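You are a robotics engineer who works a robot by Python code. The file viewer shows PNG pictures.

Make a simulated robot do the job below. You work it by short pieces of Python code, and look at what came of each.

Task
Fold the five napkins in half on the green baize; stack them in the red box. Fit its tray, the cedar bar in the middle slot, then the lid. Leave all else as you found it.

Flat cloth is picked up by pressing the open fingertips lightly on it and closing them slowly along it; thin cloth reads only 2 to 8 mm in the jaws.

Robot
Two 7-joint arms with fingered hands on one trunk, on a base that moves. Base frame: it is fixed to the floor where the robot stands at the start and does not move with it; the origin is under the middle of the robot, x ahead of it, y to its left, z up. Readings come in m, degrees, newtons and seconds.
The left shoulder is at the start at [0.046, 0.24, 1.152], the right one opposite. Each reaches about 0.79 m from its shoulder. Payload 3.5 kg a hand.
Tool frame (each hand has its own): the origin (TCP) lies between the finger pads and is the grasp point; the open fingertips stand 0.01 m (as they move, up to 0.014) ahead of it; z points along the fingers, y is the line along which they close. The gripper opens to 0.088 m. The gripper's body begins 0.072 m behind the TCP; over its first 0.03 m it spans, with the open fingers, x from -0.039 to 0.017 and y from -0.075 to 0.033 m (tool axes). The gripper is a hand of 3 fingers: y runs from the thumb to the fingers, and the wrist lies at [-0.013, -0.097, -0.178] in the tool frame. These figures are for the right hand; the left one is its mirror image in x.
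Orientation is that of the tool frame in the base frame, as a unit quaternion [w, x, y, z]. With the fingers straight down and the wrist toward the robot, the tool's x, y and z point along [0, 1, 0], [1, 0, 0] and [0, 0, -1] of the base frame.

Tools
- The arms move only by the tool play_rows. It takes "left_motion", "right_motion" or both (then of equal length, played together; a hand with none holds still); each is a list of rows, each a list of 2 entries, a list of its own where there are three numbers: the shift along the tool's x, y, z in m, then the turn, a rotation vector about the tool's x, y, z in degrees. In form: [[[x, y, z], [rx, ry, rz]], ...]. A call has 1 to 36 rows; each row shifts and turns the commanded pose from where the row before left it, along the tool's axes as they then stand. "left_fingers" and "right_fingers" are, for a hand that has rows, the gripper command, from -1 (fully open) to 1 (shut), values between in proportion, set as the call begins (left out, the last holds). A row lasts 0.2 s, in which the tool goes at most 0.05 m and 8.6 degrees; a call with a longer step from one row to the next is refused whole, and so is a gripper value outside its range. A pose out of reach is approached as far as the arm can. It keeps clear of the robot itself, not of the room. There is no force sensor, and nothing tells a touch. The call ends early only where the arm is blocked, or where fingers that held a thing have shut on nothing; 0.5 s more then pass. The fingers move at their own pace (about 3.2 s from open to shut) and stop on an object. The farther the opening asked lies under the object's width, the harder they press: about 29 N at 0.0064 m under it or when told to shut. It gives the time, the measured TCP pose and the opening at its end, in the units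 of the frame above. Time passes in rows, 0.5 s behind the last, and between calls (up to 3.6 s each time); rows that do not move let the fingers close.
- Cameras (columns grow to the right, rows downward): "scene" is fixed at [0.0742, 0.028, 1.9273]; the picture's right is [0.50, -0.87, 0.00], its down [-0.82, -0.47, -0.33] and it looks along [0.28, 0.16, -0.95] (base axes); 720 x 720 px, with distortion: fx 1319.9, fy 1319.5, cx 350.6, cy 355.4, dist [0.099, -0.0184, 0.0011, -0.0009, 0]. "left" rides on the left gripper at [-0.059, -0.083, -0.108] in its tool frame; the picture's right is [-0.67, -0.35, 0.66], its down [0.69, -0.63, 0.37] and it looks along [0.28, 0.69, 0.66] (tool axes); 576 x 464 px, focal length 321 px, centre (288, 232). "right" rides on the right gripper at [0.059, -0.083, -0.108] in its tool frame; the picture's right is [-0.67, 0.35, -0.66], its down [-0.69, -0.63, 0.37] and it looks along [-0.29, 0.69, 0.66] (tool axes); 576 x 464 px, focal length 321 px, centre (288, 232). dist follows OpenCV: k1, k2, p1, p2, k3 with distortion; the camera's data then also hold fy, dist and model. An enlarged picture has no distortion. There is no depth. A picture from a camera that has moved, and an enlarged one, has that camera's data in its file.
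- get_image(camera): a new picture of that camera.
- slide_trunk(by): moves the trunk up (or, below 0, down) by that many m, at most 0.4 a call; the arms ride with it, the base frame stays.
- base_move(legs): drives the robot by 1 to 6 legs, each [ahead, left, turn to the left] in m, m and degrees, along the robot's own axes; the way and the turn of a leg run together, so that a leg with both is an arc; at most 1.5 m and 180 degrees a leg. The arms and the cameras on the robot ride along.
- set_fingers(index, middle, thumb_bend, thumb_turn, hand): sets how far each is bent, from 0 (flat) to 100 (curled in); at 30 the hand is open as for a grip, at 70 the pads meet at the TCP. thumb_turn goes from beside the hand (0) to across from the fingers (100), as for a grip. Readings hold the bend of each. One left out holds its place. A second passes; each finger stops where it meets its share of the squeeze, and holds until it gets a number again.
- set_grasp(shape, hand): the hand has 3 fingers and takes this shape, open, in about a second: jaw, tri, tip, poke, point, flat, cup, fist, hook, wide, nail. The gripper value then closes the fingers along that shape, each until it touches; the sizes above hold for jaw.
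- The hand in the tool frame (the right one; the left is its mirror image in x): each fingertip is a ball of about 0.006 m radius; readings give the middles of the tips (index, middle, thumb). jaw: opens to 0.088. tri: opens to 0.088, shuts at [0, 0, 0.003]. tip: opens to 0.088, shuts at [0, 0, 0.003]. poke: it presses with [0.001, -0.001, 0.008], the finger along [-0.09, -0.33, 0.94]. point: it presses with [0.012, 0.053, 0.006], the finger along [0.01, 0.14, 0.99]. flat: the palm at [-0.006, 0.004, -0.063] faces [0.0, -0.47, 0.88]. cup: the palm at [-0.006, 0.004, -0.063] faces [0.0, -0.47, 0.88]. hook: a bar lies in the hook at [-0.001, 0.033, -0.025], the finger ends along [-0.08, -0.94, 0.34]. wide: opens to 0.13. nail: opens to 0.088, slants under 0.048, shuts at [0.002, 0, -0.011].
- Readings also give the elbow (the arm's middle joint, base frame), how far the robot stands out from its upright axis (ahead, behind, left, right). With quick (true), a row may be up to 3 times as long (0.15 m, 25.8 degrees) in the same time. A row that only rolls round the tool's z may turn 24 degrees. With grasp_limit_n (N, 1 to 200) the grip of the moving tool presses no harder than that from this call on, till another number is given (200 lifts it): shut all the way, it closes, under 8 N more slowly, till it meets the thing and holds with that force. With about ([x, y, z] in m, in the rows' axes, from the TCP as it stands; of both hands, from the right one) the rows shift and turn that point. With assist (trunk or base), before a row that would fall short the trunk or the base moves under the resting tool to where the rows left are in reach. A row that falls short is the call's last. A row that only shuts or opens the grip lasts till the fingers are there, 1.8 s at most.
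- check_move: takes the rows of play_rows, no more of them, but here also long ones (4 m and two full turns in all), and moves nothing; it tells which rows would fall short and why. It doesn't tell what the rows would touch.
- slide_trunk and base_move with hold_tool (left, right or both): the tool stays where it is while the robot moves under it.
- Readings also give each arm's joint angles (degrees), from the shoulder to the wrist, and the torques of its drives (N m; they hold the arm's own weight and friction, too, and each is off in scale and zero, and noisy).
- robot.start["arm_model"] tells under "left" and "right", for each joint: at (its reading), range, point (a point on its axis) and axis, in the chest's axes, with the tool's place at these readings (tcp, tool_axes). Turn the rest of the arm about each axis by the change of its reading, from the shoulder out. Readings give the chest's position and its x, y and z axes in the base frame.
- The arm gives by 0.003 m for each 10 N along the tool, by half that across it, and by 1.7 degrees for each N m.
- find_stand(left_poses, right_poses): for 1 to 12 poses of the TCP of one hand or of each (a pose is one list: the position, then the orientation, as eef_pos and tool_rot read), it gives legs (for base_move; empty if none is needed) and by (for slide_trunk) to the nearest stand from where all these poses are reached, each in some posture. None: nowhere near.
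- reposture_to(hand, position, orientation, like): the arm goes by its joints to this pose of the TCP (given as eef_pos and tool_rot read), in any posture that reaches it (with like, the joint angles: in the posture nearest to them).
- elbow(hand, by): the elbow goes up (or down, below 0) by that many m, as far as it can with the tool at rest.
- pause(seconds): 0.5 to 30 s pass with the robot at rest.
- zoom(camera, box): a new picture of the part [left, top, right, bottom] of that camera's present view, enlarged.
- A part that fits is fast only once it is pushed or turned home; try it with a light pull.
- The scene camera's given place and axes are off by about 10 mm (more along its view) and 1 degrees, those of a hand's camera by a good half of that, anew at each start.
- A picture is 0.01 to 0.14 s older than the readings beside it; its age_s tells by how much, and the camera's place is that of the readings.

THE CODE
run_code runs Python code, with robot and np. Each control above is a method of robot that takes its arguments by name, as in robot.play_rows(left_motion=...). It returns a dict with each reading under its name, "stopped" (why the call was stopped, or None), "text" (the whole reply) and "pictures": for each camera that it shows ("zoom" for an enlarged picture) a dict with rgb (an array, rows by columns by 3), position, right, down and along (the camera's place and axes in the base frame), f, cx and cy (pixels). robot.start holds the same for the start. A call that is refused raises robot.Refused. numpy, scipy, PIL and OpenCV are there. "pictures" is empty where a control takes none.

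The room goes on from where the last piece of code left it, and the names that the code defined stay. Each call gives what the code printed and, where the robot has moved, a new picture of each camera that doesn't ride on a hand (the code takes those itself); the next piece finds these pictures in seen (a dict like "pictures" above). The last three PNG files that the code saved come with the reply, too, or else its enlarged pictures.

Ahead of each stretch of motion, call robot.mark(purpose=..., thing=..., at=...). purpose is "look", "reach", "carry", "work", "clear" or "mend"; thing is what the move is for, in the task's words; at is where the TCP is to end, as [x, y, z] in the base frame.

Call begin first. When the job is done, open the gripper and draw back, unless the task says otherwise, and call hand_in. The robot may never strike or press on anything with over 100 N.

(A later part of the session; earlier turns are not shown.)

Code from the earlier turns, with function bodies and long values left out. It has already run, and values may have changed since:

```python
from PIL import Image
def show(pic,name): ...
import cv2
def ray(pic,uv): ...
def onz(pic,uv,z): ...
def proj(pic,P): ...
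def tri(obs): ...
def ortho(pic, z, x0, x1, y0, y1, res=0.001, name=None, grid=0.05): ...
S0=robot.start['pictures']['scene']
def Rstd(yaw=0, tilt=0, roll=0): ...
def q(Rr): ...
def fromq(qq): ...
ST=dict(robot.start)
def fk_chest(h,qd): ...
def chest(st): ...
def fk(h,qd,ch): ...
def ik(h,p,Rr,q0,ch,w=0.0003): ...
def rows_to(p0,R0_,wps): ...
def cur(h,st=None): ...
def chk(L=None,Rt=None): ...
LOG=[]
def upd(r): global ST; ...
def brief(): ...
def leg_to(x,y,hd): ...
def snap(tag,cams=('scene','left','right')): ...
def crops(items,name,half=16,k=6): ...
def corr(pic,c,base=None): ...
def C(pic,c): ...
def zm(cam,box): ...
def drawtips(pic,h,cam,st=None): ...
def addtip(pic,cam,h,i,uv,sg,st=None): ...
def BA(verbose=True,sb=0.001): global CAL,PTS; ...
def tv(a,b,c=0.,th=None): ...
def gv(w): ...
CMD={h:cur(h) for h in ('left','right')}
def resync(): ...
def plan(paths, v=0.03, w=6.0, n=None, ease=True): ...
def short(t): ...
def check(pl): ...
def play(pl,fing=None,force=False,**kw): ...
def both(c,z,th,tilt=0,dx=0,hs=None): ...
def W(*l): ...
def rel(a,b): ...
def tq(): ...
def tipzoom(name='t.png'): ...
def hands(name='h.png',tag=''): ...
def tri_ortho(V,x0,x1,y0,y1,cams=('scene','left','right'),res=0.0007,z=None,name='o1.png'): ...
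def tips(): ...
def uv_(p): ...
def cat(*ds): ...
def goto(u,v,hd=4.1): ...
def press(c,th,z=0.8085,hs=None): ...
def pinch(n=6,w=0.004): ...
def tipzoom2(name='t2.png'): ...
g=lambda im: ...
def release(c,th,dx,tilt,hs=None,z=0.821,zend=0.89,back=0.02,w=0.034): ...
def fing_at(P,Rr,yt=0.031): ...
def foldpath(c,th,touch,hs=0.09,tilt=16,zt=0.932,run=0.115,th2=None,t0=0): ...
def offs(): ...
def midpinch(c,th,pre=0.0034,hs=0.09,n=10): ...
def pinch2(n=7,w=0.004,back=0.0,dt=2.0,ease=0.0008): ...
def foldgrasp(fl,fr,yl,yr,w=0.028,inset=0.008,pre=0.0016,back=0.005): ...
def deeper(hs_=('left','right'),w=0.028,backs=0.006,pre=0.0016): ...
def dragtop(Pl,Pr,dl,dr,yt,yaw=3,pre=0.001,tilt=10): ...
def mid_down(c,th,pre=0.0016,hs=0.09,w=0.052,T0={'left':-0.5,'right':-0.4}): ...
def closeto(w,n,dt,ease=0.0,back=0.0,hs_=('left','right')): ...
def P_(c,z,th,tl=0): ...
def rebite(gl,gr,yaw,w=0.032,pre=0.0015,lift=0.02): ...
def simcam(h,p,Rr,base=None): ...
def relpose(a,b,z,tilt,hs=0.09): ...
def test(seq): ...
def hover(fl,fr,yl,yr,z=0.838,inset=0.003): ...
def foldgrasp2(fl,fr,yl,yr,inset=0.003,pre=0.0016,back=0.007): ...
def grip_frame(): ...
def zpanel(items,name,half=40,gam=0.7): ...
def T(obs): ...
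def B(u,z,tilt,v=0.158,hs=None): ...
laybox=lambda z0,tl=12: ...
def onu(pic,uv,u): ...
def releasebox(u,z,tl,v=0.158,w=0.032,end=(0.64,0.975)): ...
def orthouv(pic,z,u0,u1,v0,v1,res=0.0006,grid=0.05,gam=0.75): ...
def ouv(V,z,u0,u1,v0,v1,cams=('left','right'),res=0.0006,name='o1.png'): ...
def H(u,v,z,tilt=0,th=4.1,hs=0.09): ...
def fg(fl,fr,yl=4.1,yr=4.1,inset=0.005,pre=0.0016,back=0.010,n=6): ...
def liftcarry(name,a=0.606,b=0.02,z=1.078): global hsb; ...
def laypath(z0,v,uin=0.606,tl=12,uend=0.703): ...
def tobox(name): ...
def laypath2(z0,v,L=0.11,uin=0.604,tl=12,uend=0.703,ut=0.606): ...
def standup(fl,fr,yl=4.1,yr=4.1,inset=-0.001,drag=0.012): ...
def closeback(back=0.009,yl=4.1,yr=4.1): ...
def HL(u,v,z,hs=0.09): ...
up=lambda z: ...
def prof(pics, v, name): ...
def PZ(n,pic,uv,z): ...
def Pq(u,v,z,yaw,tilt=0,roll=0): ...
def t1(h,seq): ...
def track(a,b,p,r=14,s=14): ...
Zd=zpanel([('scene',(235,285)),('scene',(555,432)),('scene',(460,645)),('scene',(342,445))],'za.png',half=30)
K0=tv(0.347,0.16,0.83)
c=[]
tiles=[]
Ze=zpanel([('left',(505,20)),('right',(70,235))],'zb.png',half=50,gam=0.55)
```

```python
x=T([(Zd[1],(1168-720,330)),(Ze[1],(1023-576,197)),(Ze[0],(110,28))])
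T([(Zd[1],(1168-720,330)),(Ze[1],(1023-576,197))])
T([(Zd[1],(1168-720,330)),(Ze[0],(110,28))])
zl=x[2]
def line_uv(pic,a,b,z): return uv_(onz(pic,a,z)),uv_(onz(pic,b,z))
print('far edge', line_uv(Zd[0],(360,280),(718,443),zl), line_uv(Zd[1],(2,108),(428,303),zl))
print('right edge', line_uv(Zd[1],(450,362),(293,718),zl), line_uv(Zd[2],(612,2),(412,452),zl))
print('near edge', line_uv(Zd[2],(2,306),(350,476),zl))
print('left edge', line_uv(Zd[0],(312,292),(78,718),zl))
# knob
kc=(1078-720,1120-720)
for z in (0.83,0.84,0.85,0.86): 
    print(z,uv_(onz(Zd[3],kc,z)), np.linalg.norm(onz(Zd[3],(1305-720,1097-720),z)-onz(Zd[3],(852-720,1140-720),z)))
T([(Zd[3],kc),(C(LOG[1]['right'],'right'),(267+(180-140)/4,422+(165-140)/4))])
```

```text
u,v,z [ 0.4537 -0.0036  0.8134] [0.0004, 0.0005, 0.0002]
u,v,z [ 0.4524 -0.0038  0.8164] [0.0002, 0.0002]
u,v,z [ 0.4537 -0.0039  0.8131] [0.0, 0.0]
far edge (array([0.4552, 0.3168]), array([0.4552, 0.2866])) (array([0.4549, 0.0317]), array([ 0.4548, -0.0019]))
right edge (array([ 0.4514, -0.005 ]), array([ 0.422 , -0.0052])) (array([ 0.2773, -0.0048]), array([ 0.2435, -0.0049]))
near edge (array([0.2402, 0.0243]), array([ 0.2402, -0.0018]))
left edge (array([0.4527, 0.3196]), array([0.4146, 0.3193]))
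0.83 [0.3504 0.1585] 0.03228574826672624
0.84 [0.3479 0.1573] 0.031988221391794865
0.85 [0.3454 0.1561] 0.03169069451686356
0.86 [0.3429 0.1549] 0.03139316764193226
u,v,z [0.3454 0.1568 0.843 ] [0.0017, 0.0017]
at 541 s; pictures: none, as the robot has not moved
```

```python
KU,KV,KZ=0.3476,0.1572,0.840
def tboth(L,Rr):
    try: return robot.check_move(left_motion=rows_to(*CMD['left'],L),right_motion=rows_to(*CMD['right'],Rr))['text']
    except robot.Refused as e: return 'REF '+str(e)
Lp=[Pq(0.665,0.16,0.98,-89.4),Pq(0.56,0.45,1.0,-45)]
for yaw in (0,15,30,45):
  for tilt in (0,10,20):
    Rp=[CMD['right'],Pq(0.42,-0.05,0.96,10),Pq(KU,KV,0.90,yaw,tilt),Pq(KU,KV,KZ,yaw,tilt),Pq(KU,KV,0.90,yaw,tilt),Pq(KU+0.09,KV,0.99,yaw,tilt),Pq(0.672,0.157,0.99,yaw,tilt),Pq(0.672,0.157,0.955,yaw,tilt)]
    L=Lp+[Lp[-1]]*(len(Rp)-2)
    print(yaw,tilt,short(tboth(L,Rp))[:420])
print(ST['right_joint angles'],ST['left_joint angles'],ST['trunk travel left (down, up)'],ST['stands out'])
```

```text
0 0 right hand would fall short: row 2, 3, 4, 5 (row 2: joint 3, 4 at its end (1 is at the shoulder); short by 0.022 m and 0.0 degrees; another posture of the arm reaches the last pose; with assist the robot looks for a place from which the rows are in reach)
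0 10 right hand would fall short: row 2, 3 (row 2: joint 3, 4 at its end (1 is at the shoulder); short by 0.022 m and 0.0 degrees; another posture of the arm reaches the last pose; with assist the robot looks for a place from which the rows are in reach)
0 20 right hand would fall short: row 2, 3, 7 (row 2: joint 3, 4 at its end (1 is at the shoulder); short by 0.022 m and 0.0 degrees; another posture of the arm reaches the last pose; with assist the robot looks for a place from which the rows are in reach)
15 0 right hand would fall short: row 2, 3, 4, 5 (row 2: joint 3, 4 at its end (1 is at the shoulder); short by 0.022 m and 0.0 degrees; another posture of the arm reaches the last pose; with assist the robot looks for a place from which the rows are in reach)
15 10 right hand would fall short: row 2, 3 (row 2: joint 3, 4 at its end (1 is at the shoulder); short by 0.022 m and 0.0 degrees; another posture of the arm reaches the last pose; with assist the robot looks for a place from which the rows are in reach)
15 20 right hand would fall short: row 2, 3, 7, 8 (row 2: joint 3, 4 at its end (1 is at the shoulder); short by 0.022 m and 0.0 degrees; another posture of the arm reaches the last pose; with assist the robot looks for a place from which the rows are in reach)
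30 0 right hand would fall short: row 2, 3, 4, 5 (row 2: joint 3, 4 at its end (1 is at the shoulder); short by 0.022 m and 0.0 degrees; another posture of the arm reaches the last pose; with assist the robot looks for a place from which the rows are in reach)
30 10 right hand would fall short: row 2, 3, 7, 8 (row 2: joint 3, 4 at its end (1 is at the shoulder); short by 0.022 m and 0.0 degrees; another posture of the arm reaches the last pose; with assist the robot looks for a place from which the rows are in reach)
30 20 right hand would fall short: row 2, 7, 8 (row 2: joint 3, 4 at its end (1 is at the shoulder); short by 0.022 m and 0.0 degrees; another posture of the arm reaches the last pose; with assist the robot looks for a place from which the rows are in reach)
45 0 right hand would fall short: row 2, 3, 4, 5, 7, 8 (row 2: joint 3, 4 at its end (1 is at the shoulder); short by 0.022 m and 0.0 degrees; another posture of the arm reaches the last pose; with assist the robot looks for a place from which the rows are in reach)
45 10 right hand would fall short: row 2, 3, 7, 8 (row 2: joint 3, 4 at its end (1 is at the shoulder); short by 0.022 m and 0.0 degrees; another posture of the arm reaches the last pose; with assist the robot looks for a place from which the rows are in reach)
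45 20 right hand would fall short: row 2, 7, 8 (row 2: joint 3, 4 at its end (1 is at the shoulder); short by 0.022 m and 0.0 degrees; the last pose is in reach with the trunk moved by -0.05 m; with assist the robot looks for a place from which the rows are in reach)
[142.8, 101.4, -122.4, 144.4, -127.3, 66.5, -131.4] [93.5, 16.9, -24.9, 32.4, 109.4, -105.7, -29.7] [-0.154, 0.301] [0.73, 0.25, 0.3, 0.58]
at 541 s; pictures: scene
```

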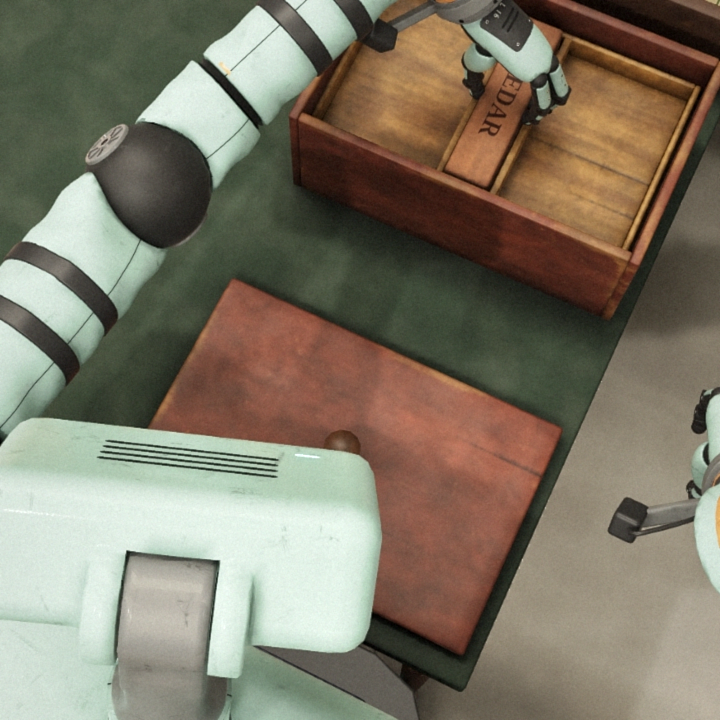

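```python
for yaw in (-15,-30,-45,-60,-75,-89):
  for tilt in (0,10,15,20):
    L=[Pq(0.660,0.16,0.975,-89.4),Pq(0.52,0.16,0.97,(yaw-89)/2,tilt/2),Pq(KU+0.03,KV,0.89,yaw,tilt),Pq(KU,KV,0.865,yaw,tilt),Pq(KU,KV,KZ,yaw,tilt),Pq(KU+0.02,KV,0.88,yaw,tilt),Pq(KU+0.09,KV,0.975,yaw,tilt),Pq(0.672,0.157,0.98,yaw,tilt),Pq(0.672,0.157,0.95,yaw,tilt)]
    print(yaw,tilt,t1('left',L)[:170])
```

```text
-15 0 every row is in reach
-15 10 every row is in reach
-15 15 every row is in reach
-15 20 every row is in reach
-30 0 left hand would fall short: row 4 (row 4: joint 4, 6 at its end (1 is at the shoulder); short by 0.011 m and 0.0 degrees; another posture of the arm reaches the last pose
-30 10 every row is in reach
-30 15 every row is in reach
-30 20 every row is in reach
-45 0 every row is in reach
-45 10 every row is in reach
-45 15 every row is in reach
-45 20 every row is in reach
-60 0 every row is in reach
-60 10 every row is in reach
-60 15 every row is in reach
-60 20 every row is in reach
-75 0 every row is in reach
-75 10 every row is in reach
-75 15 every row is in reach
-75 20 left hand would fall short: row 8, 9 (row 8: the arm is stretched; short by 0.011 m and 0.0 degrees; the last pose is in reach with the trunk moved by -0.05 m; with assis
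-89 0 every row is in reach
-89 10 left hand would fall short: row 8, 9 (row 8: the arm is stretched; short by 0.008 m and 0.0 degrees; the last pose is in reach with the trunk moved by -0.05 m; with assis
-89 15 left hand would fall short: row 8, 9 (row 8: the arm is stretched; short by 0.013 m and 0.0 degrees; the last pose is in reach with the trunk moved by -0.05 m; with assis
-89 20 left hand would fall short: row 8, 9 (row 8: the arm is stretched; short by 0.019 m and 0.0 degrees; the last pose is in reach with the trunk moved by -0.05 m; with assis
at 541 s; pictures: scene
```

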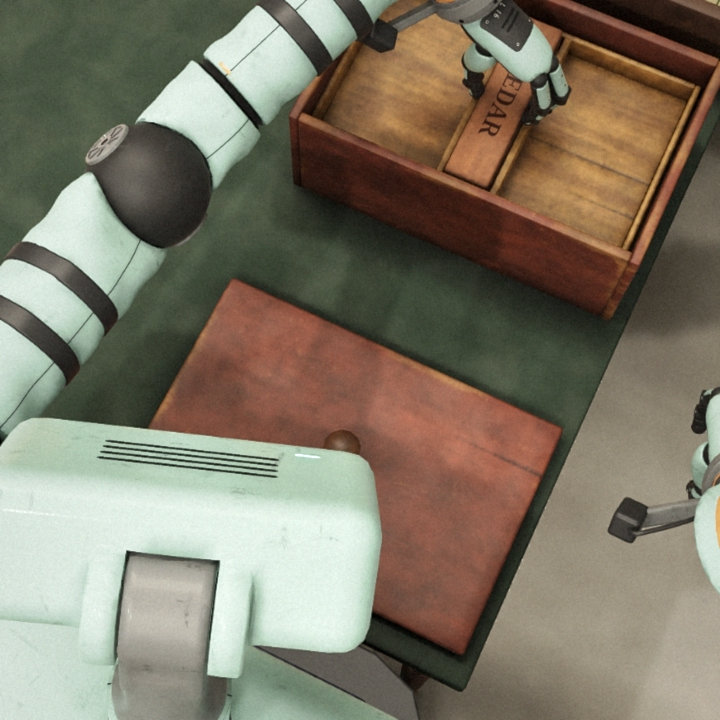

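```python
print(ST['left_elbow'],uv_(ST['left_elbow']))
for yaw in (-50,-60,-70):
    wp=[Pq(0.668,0.157,0.945,-89.4),Pq(0.63,0.157,0.975,-86),Pq(0.50,0.157,0.96,(yaw-80)/2),Pq(KU+0.035,KV,0.905,yaw),Pq(KU,KV,0.875,yaw),Pq(KU,KV,KZ,yaw),Pq(KU,KV,0.87,yaw),Pq(KU+0.07,KV,0.975,yaw),Pq(0.672,0.157,0.985,yaw),Pq(0.672,0.157,0.95,yaw)]
    pl=plan({'left':wp},v=0.035);print(yaw,len(pl['left']),check(pl)[:300])
```

```text
[0.381, 0.376, 1.046] [0.4069 0.3478]
-50 29 every row is in reach
-60 29 every row is in reach
-70 29 every row is in reach
at 541 s; pictures: scene
```

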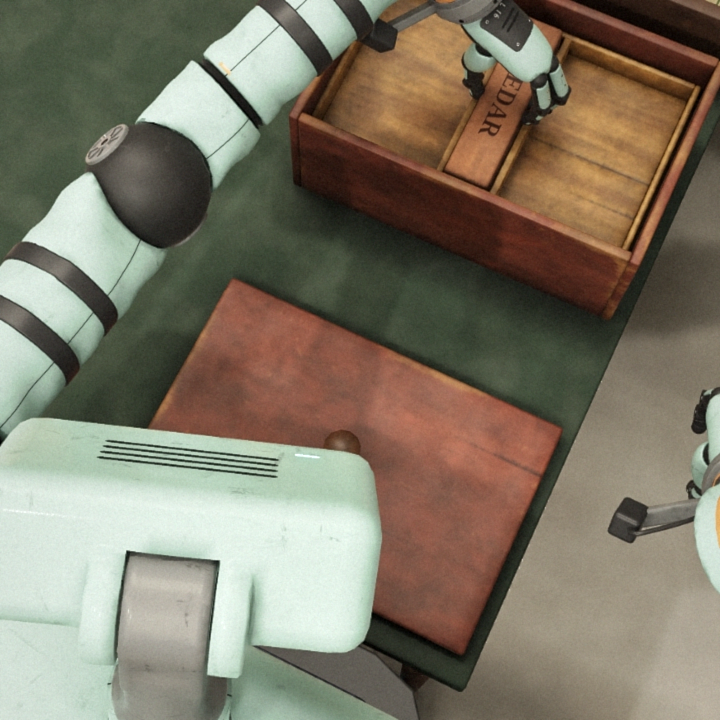

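```python
robot.mark(purpose='clear',thing='cedar bar',at=[float(x) for x in tv(0.660,0.157,0.96)])
play({'left':[CMD['left']]},fing=gv(0.058))
pl=plan({'left':[Pq(0.6695,0.157,0.94,-89.4),Pq(0.660,0.157,0.962,-88)]},v=0.02)
play(pl)
V=snap('barfree');Image.fromarray(np.hstack([V['left']['rgb'],V['right']['rgb']])).save('h.png')
```

```text
left at [0.6559 0.2057 0.9127] err mm [-1.2  1.5  0.2] deg [ 0.1 -0.2  0.1] open 0.0597 rows 1
left at [0.6453 0.2051 0.9613] err mm [-1.8  1.3 -0.7] deg [ 0.2 -0.1  0.1] open 0.06 rows 3
at 544 s; pictures: scene, h.png
```

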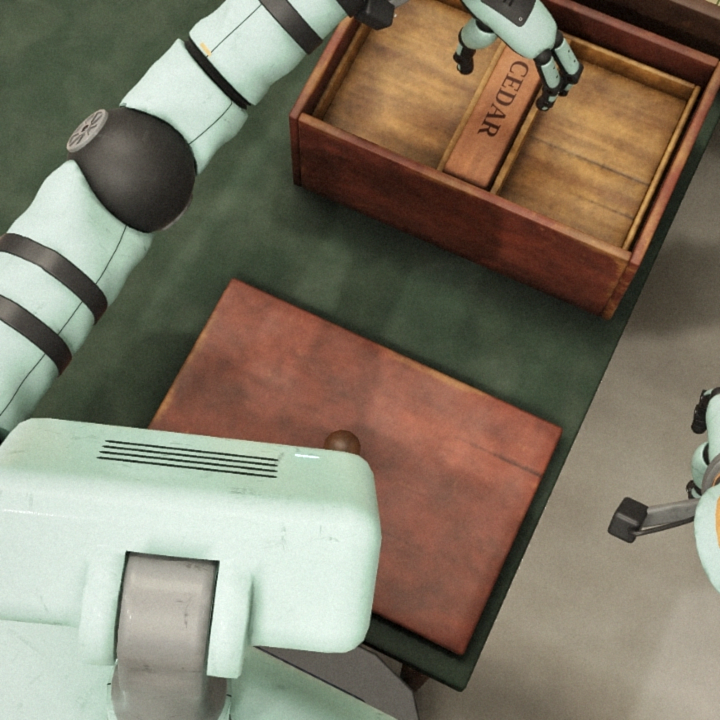

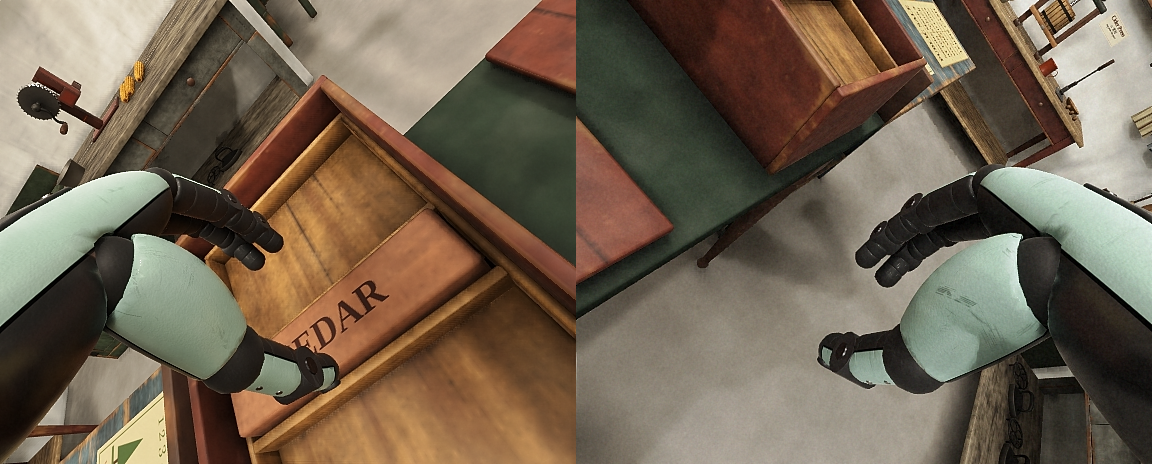

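```python
YL=-60
robot.mark(purpose='reach',thing='lid',at=[float(x) for x in tv(KU,KV,0.874)])
wp=[Pq(0.60,0.157,0.968,-83),Pq(0.50,0.157,0.955,-73),Pq(KU+0.035,KV,0.905,YL-2),Pq(KU,KV,0.874,YL)]
pl=plan({'left':wp},v=0.035);play(pl)
print(uv_(cur('left')[0]),ST['left_joint angles'],ST['left_elbow']);tips()
VK=snap('knob');Image.fromarray(np.hstack([VK['left']['rgb'],VK['right']['rgb']])).save('h.png')
m=proj(C(VK['left'],'left'),tv(KU,KV,KZ)[None])[0];print(m)
Zk=zpanel([('left',m)],'zb.png',half=75)
```

```text
left at [0.3353 0.1828 0.8729] err mm [-0.2  1.1 -1.1] deg [-0.2 -0.1 -0.2] open 0.06 rows 12
[0.3475 0.1584] [61.6, 39.9, -45.5, 143.3, 87.5, -107.9, 71.5] [0.3, 0.528, 0.925]
L [[-0.0041, 0.034, 0.0037], [0.0101, 0.0348, 0.0028], [-0.0005, -0.0361, 0.0029]] [44.0, 44.0, 42.0, 99.0] 
R [[0.0052, 0.0231, 0.004], [-0.0088, 0.0242, 0.0029], [-0.0001, -0.024, 0.0032]] [54.0, 54.0, 56.0, 100.0]
[326.3357 307.1861]
at 547 s; pictures: scene, h.png, zb.png
```

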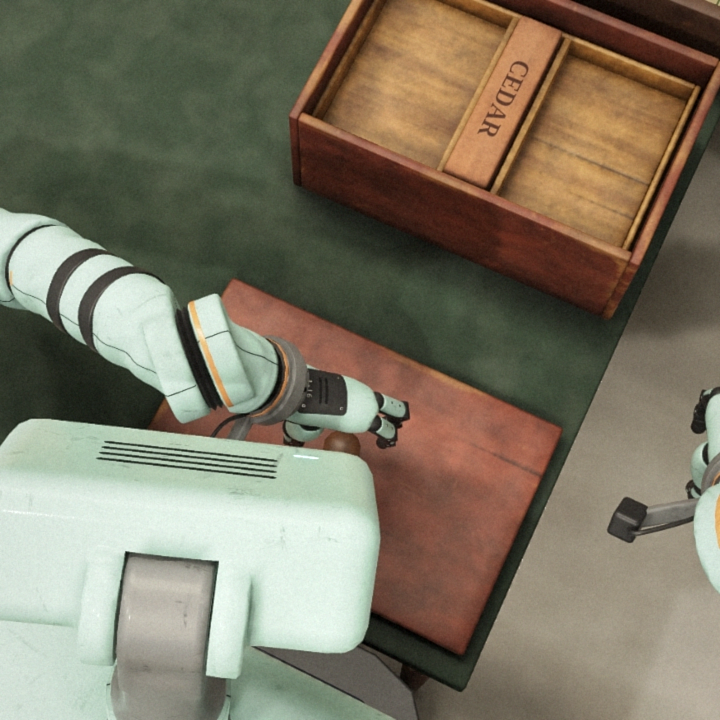

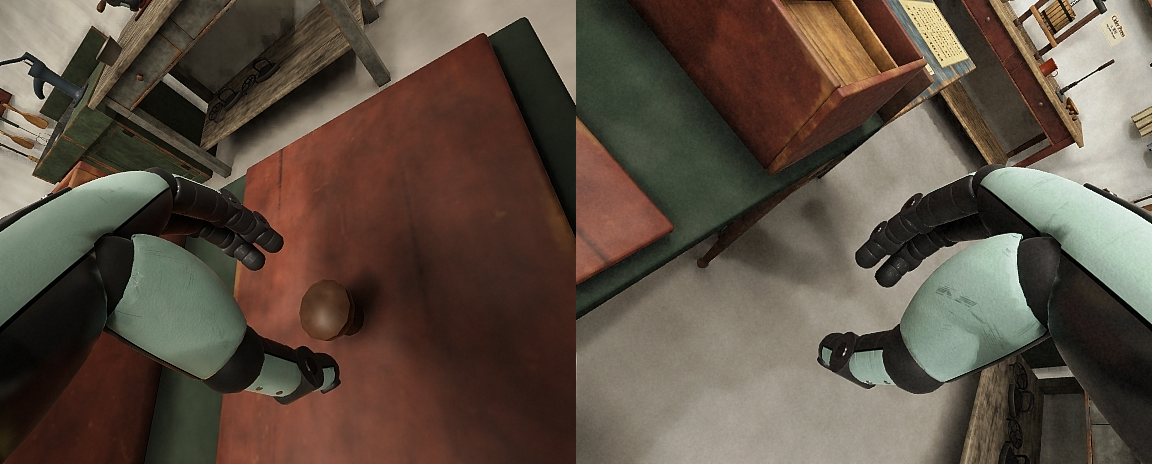

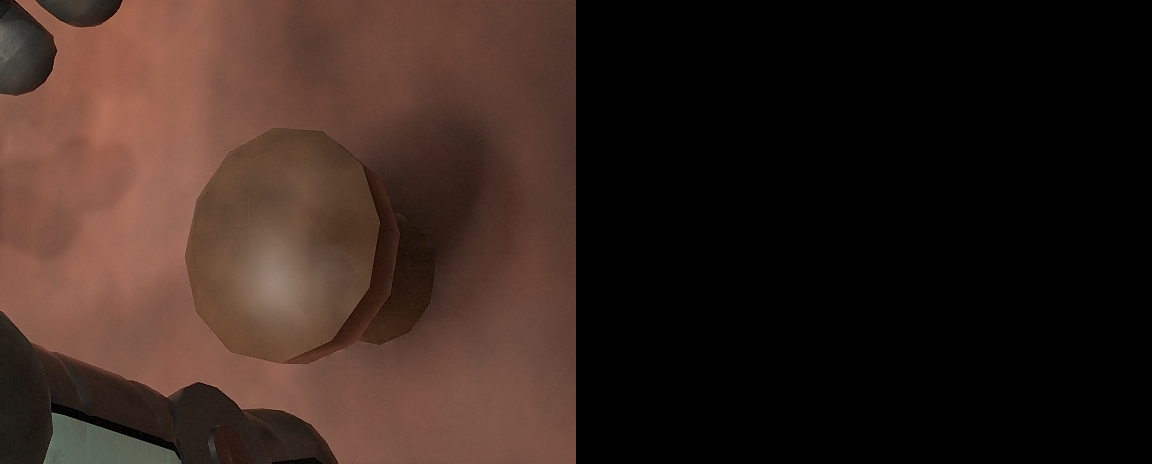

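```python
from scipy.optimize import least_squares
def circ(pic,pts,z):
    P=np.array([uv_(onz(pic,p,z)) for p in pts])
    f=lambda q: np.linalg.norm(P-q[:2],axis=1)-q[2]
    s=least_squares(f,[*P.mean(0),0.015]);return s.x.round(4),np.abs(s.fun).max().round(5)
top=[(274,128),(322,131),(362,163),(380,221),(369,288),(331,342),(281,362),(230,351),(196,312),(185,258),(197,199),(231,152)]
low=[(381,180),(400,235),(390,294),(357,342),(307,364)]
stem=[(404,215),(435,262),(430,302),(409,332),(380,345)]
for z in (0.838,0.841,0.844,0.847): print('top',z,circ(Zk[0],top,z))
for z in (0.832,0.835,0.838,0.841): print('low',z,circ(Zk[0],low,z), [round(float(np.linalg.norm(uv_(onz(Zk[0],p,z))-[KU,KV])),4) for p in low])
for z in (0.815,0.818,0.821): print('stem',z,circ(Zk[0],stem[1:],z), [round(float(np.linalg.norm(uv_(onz(Zk[0],p,z))-[KU,KV])),4) for p in stem])
pk=C(VK['left'],'left')
print('lid corner near right');T([(pk,(486,33)),(Zd[2],(400,480))])
print('lid corner far right');T([(pk,(247,167)),(Zd[1],(448,330))])
Zf=zpanel([('scene',(298,115)),('scene',(630,262)),('scene',(700,60)),('scene',(535,35))],'za.png',half=30)
```

```text
top 0.838 (array([0.3511, 0.1571, 0.0166]), np.float64(0.00019))
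top 0.841 (array([0.349 , 0.158 , 0.0163]), np.float64(0.00018))
top 0.844 (array([0.3469, 0.1589, 0.0159]), np.float64(0.00018))
top 0.847 (array([0.3448, 0.1598, 0.0156]), np.float64(0.00017))
low 0.832 (array([0.3505, 0.1574, 0.0155]), np.float64(6e-05)) [0.0129, 0.0126, 0.0131, 0.0145, 0.0161]
low 0.835 (array([0.3485, 0.1583, 0.0152]), np.float64(6e-05)) [0.0138, 0.0144, 0.0149, 0.0157, 0.0163]
low 0.838 (array([0.3465, 0.1592, 0.0149]), np.float64(6e-05)) [0.0149, 0.0161, 0.0168, 0.0171, 0.0169]
low 0.841 (array([0.3445, 0.1601, 0.0146]), np.float64(6e-05)) [0.0162, 0.0179, 0.0186, 0.0187, 0.0177]
stem 0.815 (array([0.3494, 0.1578, 0.0103]), np.float64(1e-05)) [0.0087, 0.0085, 0.0091, 0.0101, 0.011]
stem 0.818 (array([0.3476, 0.1585, 0.0101]), np.float64(1e-05)) [0.0088, 0.0102, 0.0108, 0.0113, 0.0115]
stem 0.821 (array([0.3458, 0.1593, 0.0099]), np.float64(1e-05)) [0.0094, 0.0118, 0.0126, 0.0127, 0.0122]
lid corner near right
u,v,z [ 0.2414 -0.0049  0.8124] [0.0002, 0.0002]
lid corner far right
u,v,z [ 0.4523 -0.0035  0.8186] [0.0006, 0.0006]
at 547 s; pictures: za.png
```

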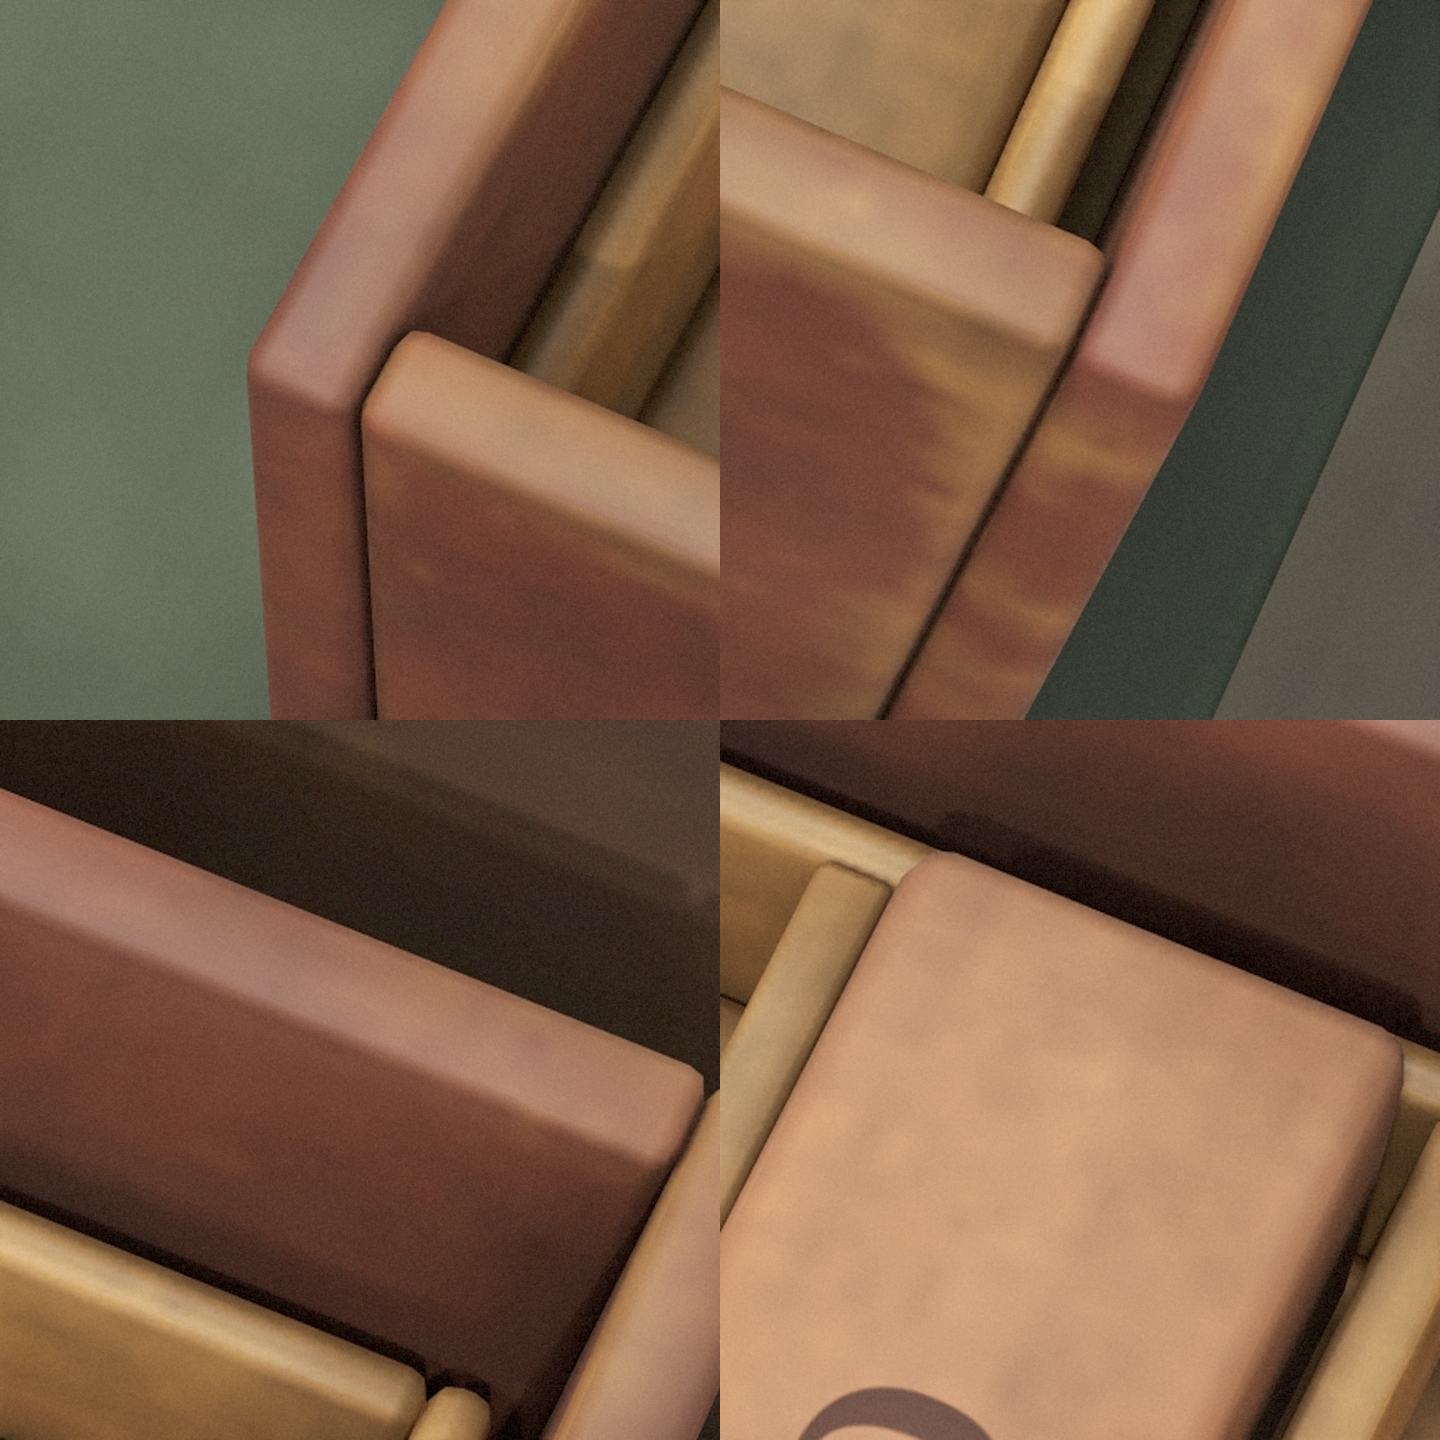

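```python
robot.mark(purpose='reach',thing='lid',at=[float(x) for x in tv(0.3468,0.1568,0.8355)])
play(plan({'left':[Pq(0.3468,0.1568,0.8355,YL)]},v=0.012))
print(uv_(cur('left')[0]))
play({'left':[CMD['left']]},fing=gv(0.024))
print(uv_(cur('left')[0]),ST['left_joint angles'],ST['left_elbow']);tips();print(ST['left_joint torques'])
VG=snap('knobgrip');Image.fromarray(np.hstack([VG['left']['rgb'],VG['right']['rgb']])).save('h.png')
Zg=zpanel([('left',(285,305)),('left',(480,40))],'zb.png',half=70)
```

```text
left at [0.3338 0.1822 0.8348] err mm [-0.9  1.  -0.7] deg [-0.2 -0.1 -0.2] open 0.06 rows 4
[0.346  0.1579]
left at [0.3339 0.1823 0.834 ] err mm [-0.8  1.1 -1.5] deg [-0.2 -0.1 -0.2] open 0.0239 rows 1
[0.3461 0.158 ] [54.2, 38.7, -48.4, 141.9, 78.0, -104.5, 65.1] [0.274, 0.531, 0.892]
L [[-0.0059, 0.0177, 0.004], [0.0092, 0.0181, 0.0028], [0.0006, -0.0196, 0.0017]] [59.0, 60.0, 59.0, 100.0] 
R [[0.0052, 0.0231, 0.004], [-0.0088, 0.0242, 0.0029], [-0.0001, -0.024, 0.0032]] [54.0, 54.0, 56.0, 100.0]
[11.05, 1.76, 5.43, 2.74, -0.13, 0.23, 0.13]
at 551 s; pictures: scene, h.png, zb.png
```

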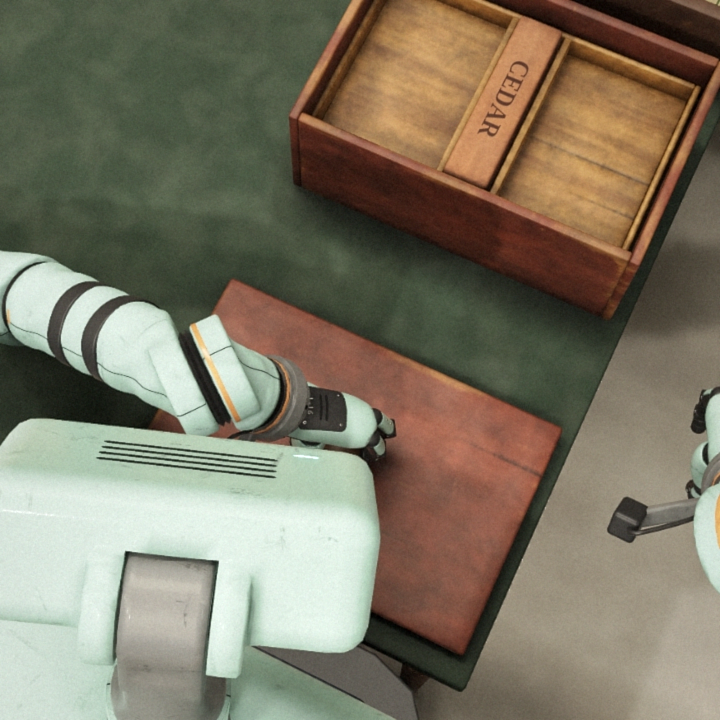

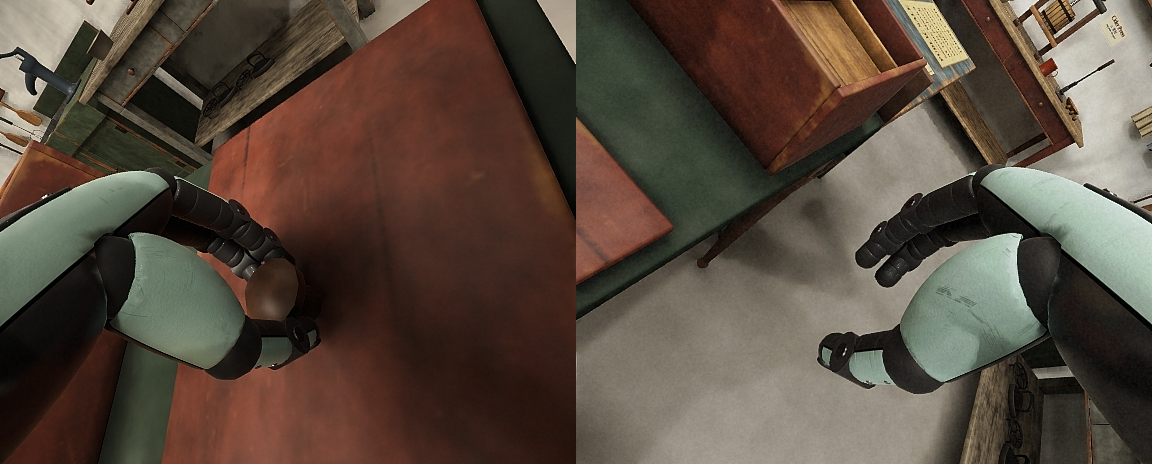

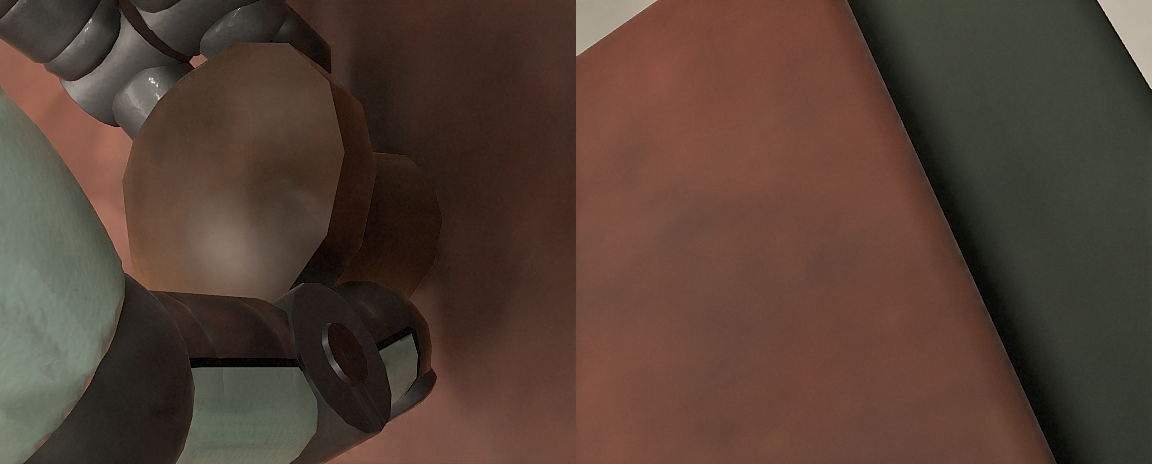

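```python
play({'left':[CMD['left']]},fing=gv(0.014));tips();print(ST['left_joint torques'])
VG=snap('knobgrip2');GRIP=cur('left');print(uv_(GRIP[0]))
Zg=zpanel([('left',(285,305)),('left',(480,40))],'zb.png',half=70)
robot.mark(purpose='carry',thing='lid',at=[float(x) for x in tv(0.352,0.1568,0.87)])
play(plan({'left':[Pq(0.3475,0.1568,0.85,YL),Pq(0.352,0.1568,0.87,YL)]},v=0.009));tips();print(ST['left_joint torques'],ST['left_elbow'])
VH=snap('lidlift');Image.fromarray(np.hstack([VH['left']['rgb'],VH['right']['rgb']])).save('h.png')
Zh=zpanel([('left',(285,305)),('left',(480,40))],'zc.png',half=70)
```

```text
left at [0.3338 0.1824 0.835 ] err mm [-0.9  1.2 -0.5] deg [-0.4 -0.4 -0.1] open 0.0179 rows 1
L [[-0.006, 0.0143, 0.0023], [0.0098, 0.01, 0.0003], [-0.0007, -0.0082, -0.0001]] [64.0, 69.0, 63.0, 100.0] 
R [[0.0052, 0.0231, 0.004], [-0.0088, 0.0242, 0.0029], [-0.0001, -0.024, 0.0032]] [54.0, 54.0, 56.0, 100.0]
[9.78, 2.23, 4.91, 2.48, -0.09, 0.37, 0.06]
[0.346  0.1581]
left at [0.3389 0.1826 0.869 ] err mm [-1.  1. -1.] deg [-0.2 -0.1 -0.2] open 0.0171 rows 5
L [[-0.0046, 0.0137, 0.0037], [0.0089, 0.0114, 0.0022], [-0.0004, -0.0097, 0.0008]] [63.0, 67.0, 62.0, 100.0] 
R [[0.0052, 0.0231, 0.004], [-0.0088, 0.0242, 0.0029], [-0.0001, -0.024, 0.0032]] [54.0, 54.0, 56.0, 100.0]
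[11.72, 2.11, 5.7, 1.45, -0.25, 0.35, 0.12] [0.297, 0.528, 0.92]
at 554 s; pictures: scene, zb.png, h.png, zc.png
```

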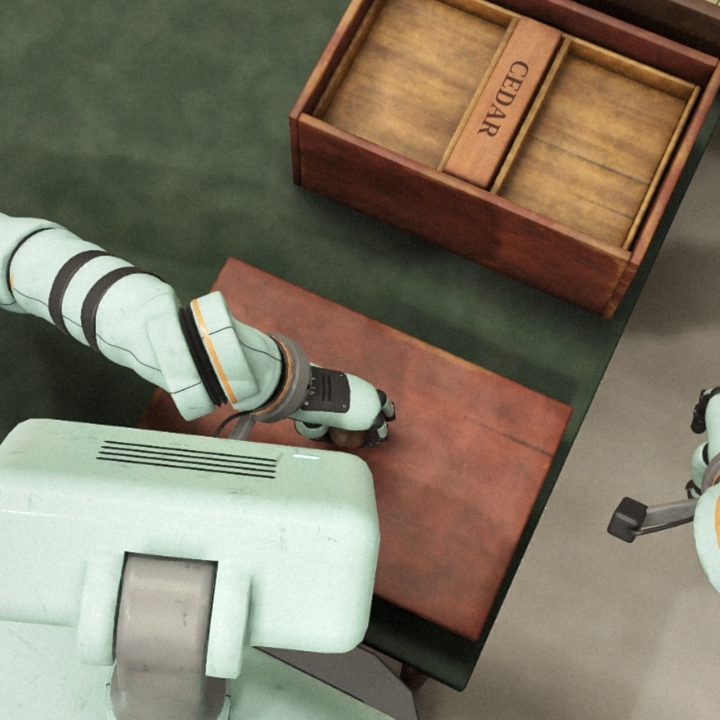

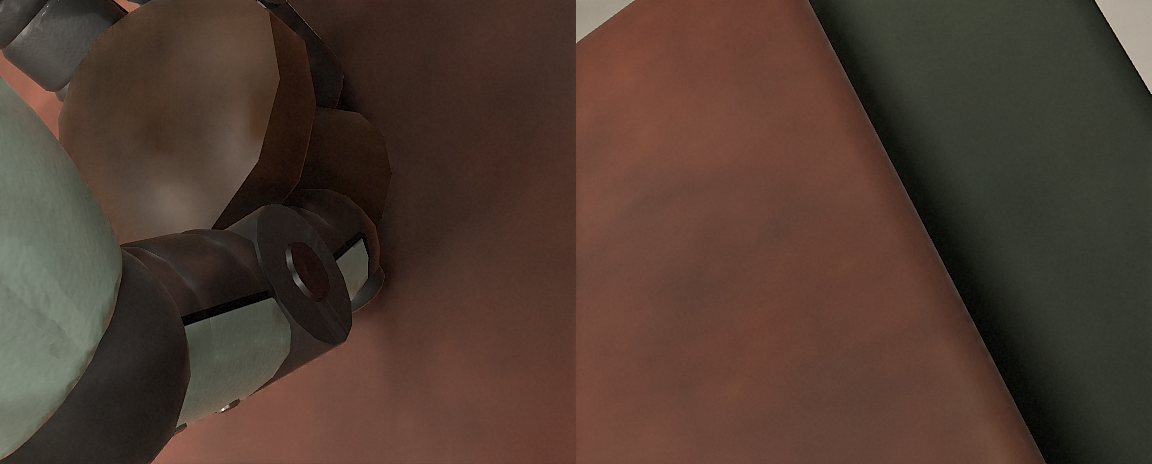

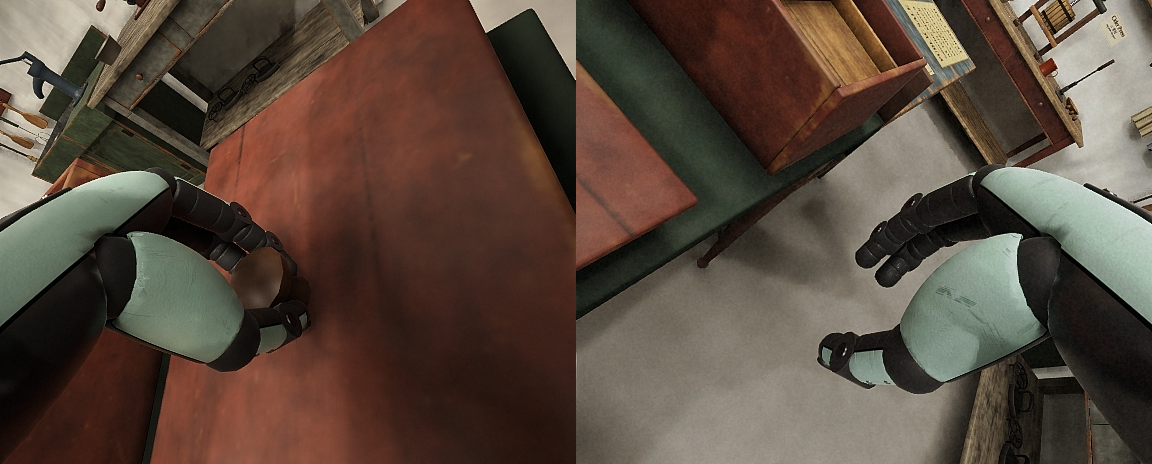

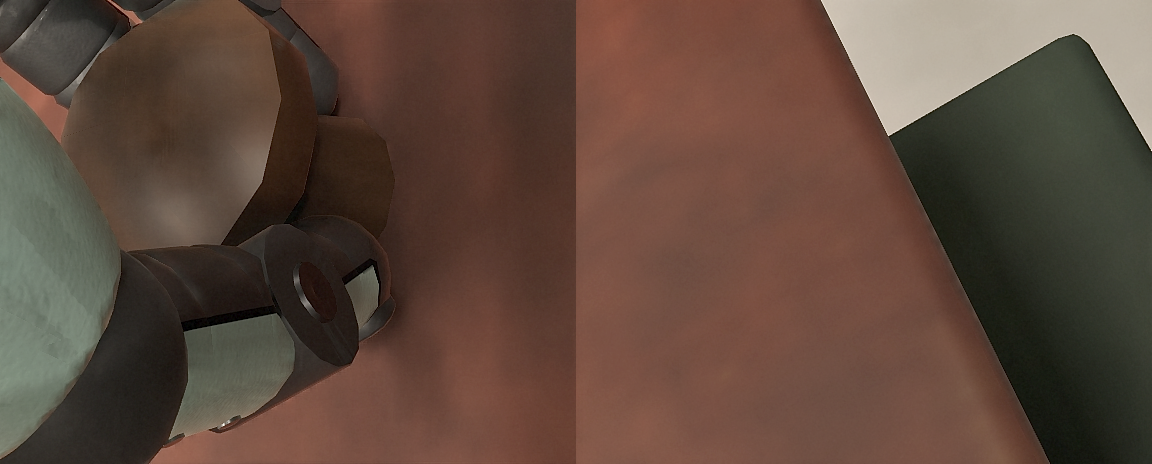

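```python
Zi=zpanel([('scene',(232,265)),('scene',(566,410)),('scene',(475,635)),('scene',(150,405))],'za.png',half=30)
Zj=zpanel([('right',(90,200)),('left',(410,30)),('left',(215,160)),('left',(155,410))],'zb.png',half=50)
```

```text
at 554 s; pictures: za.png, zb.png
```

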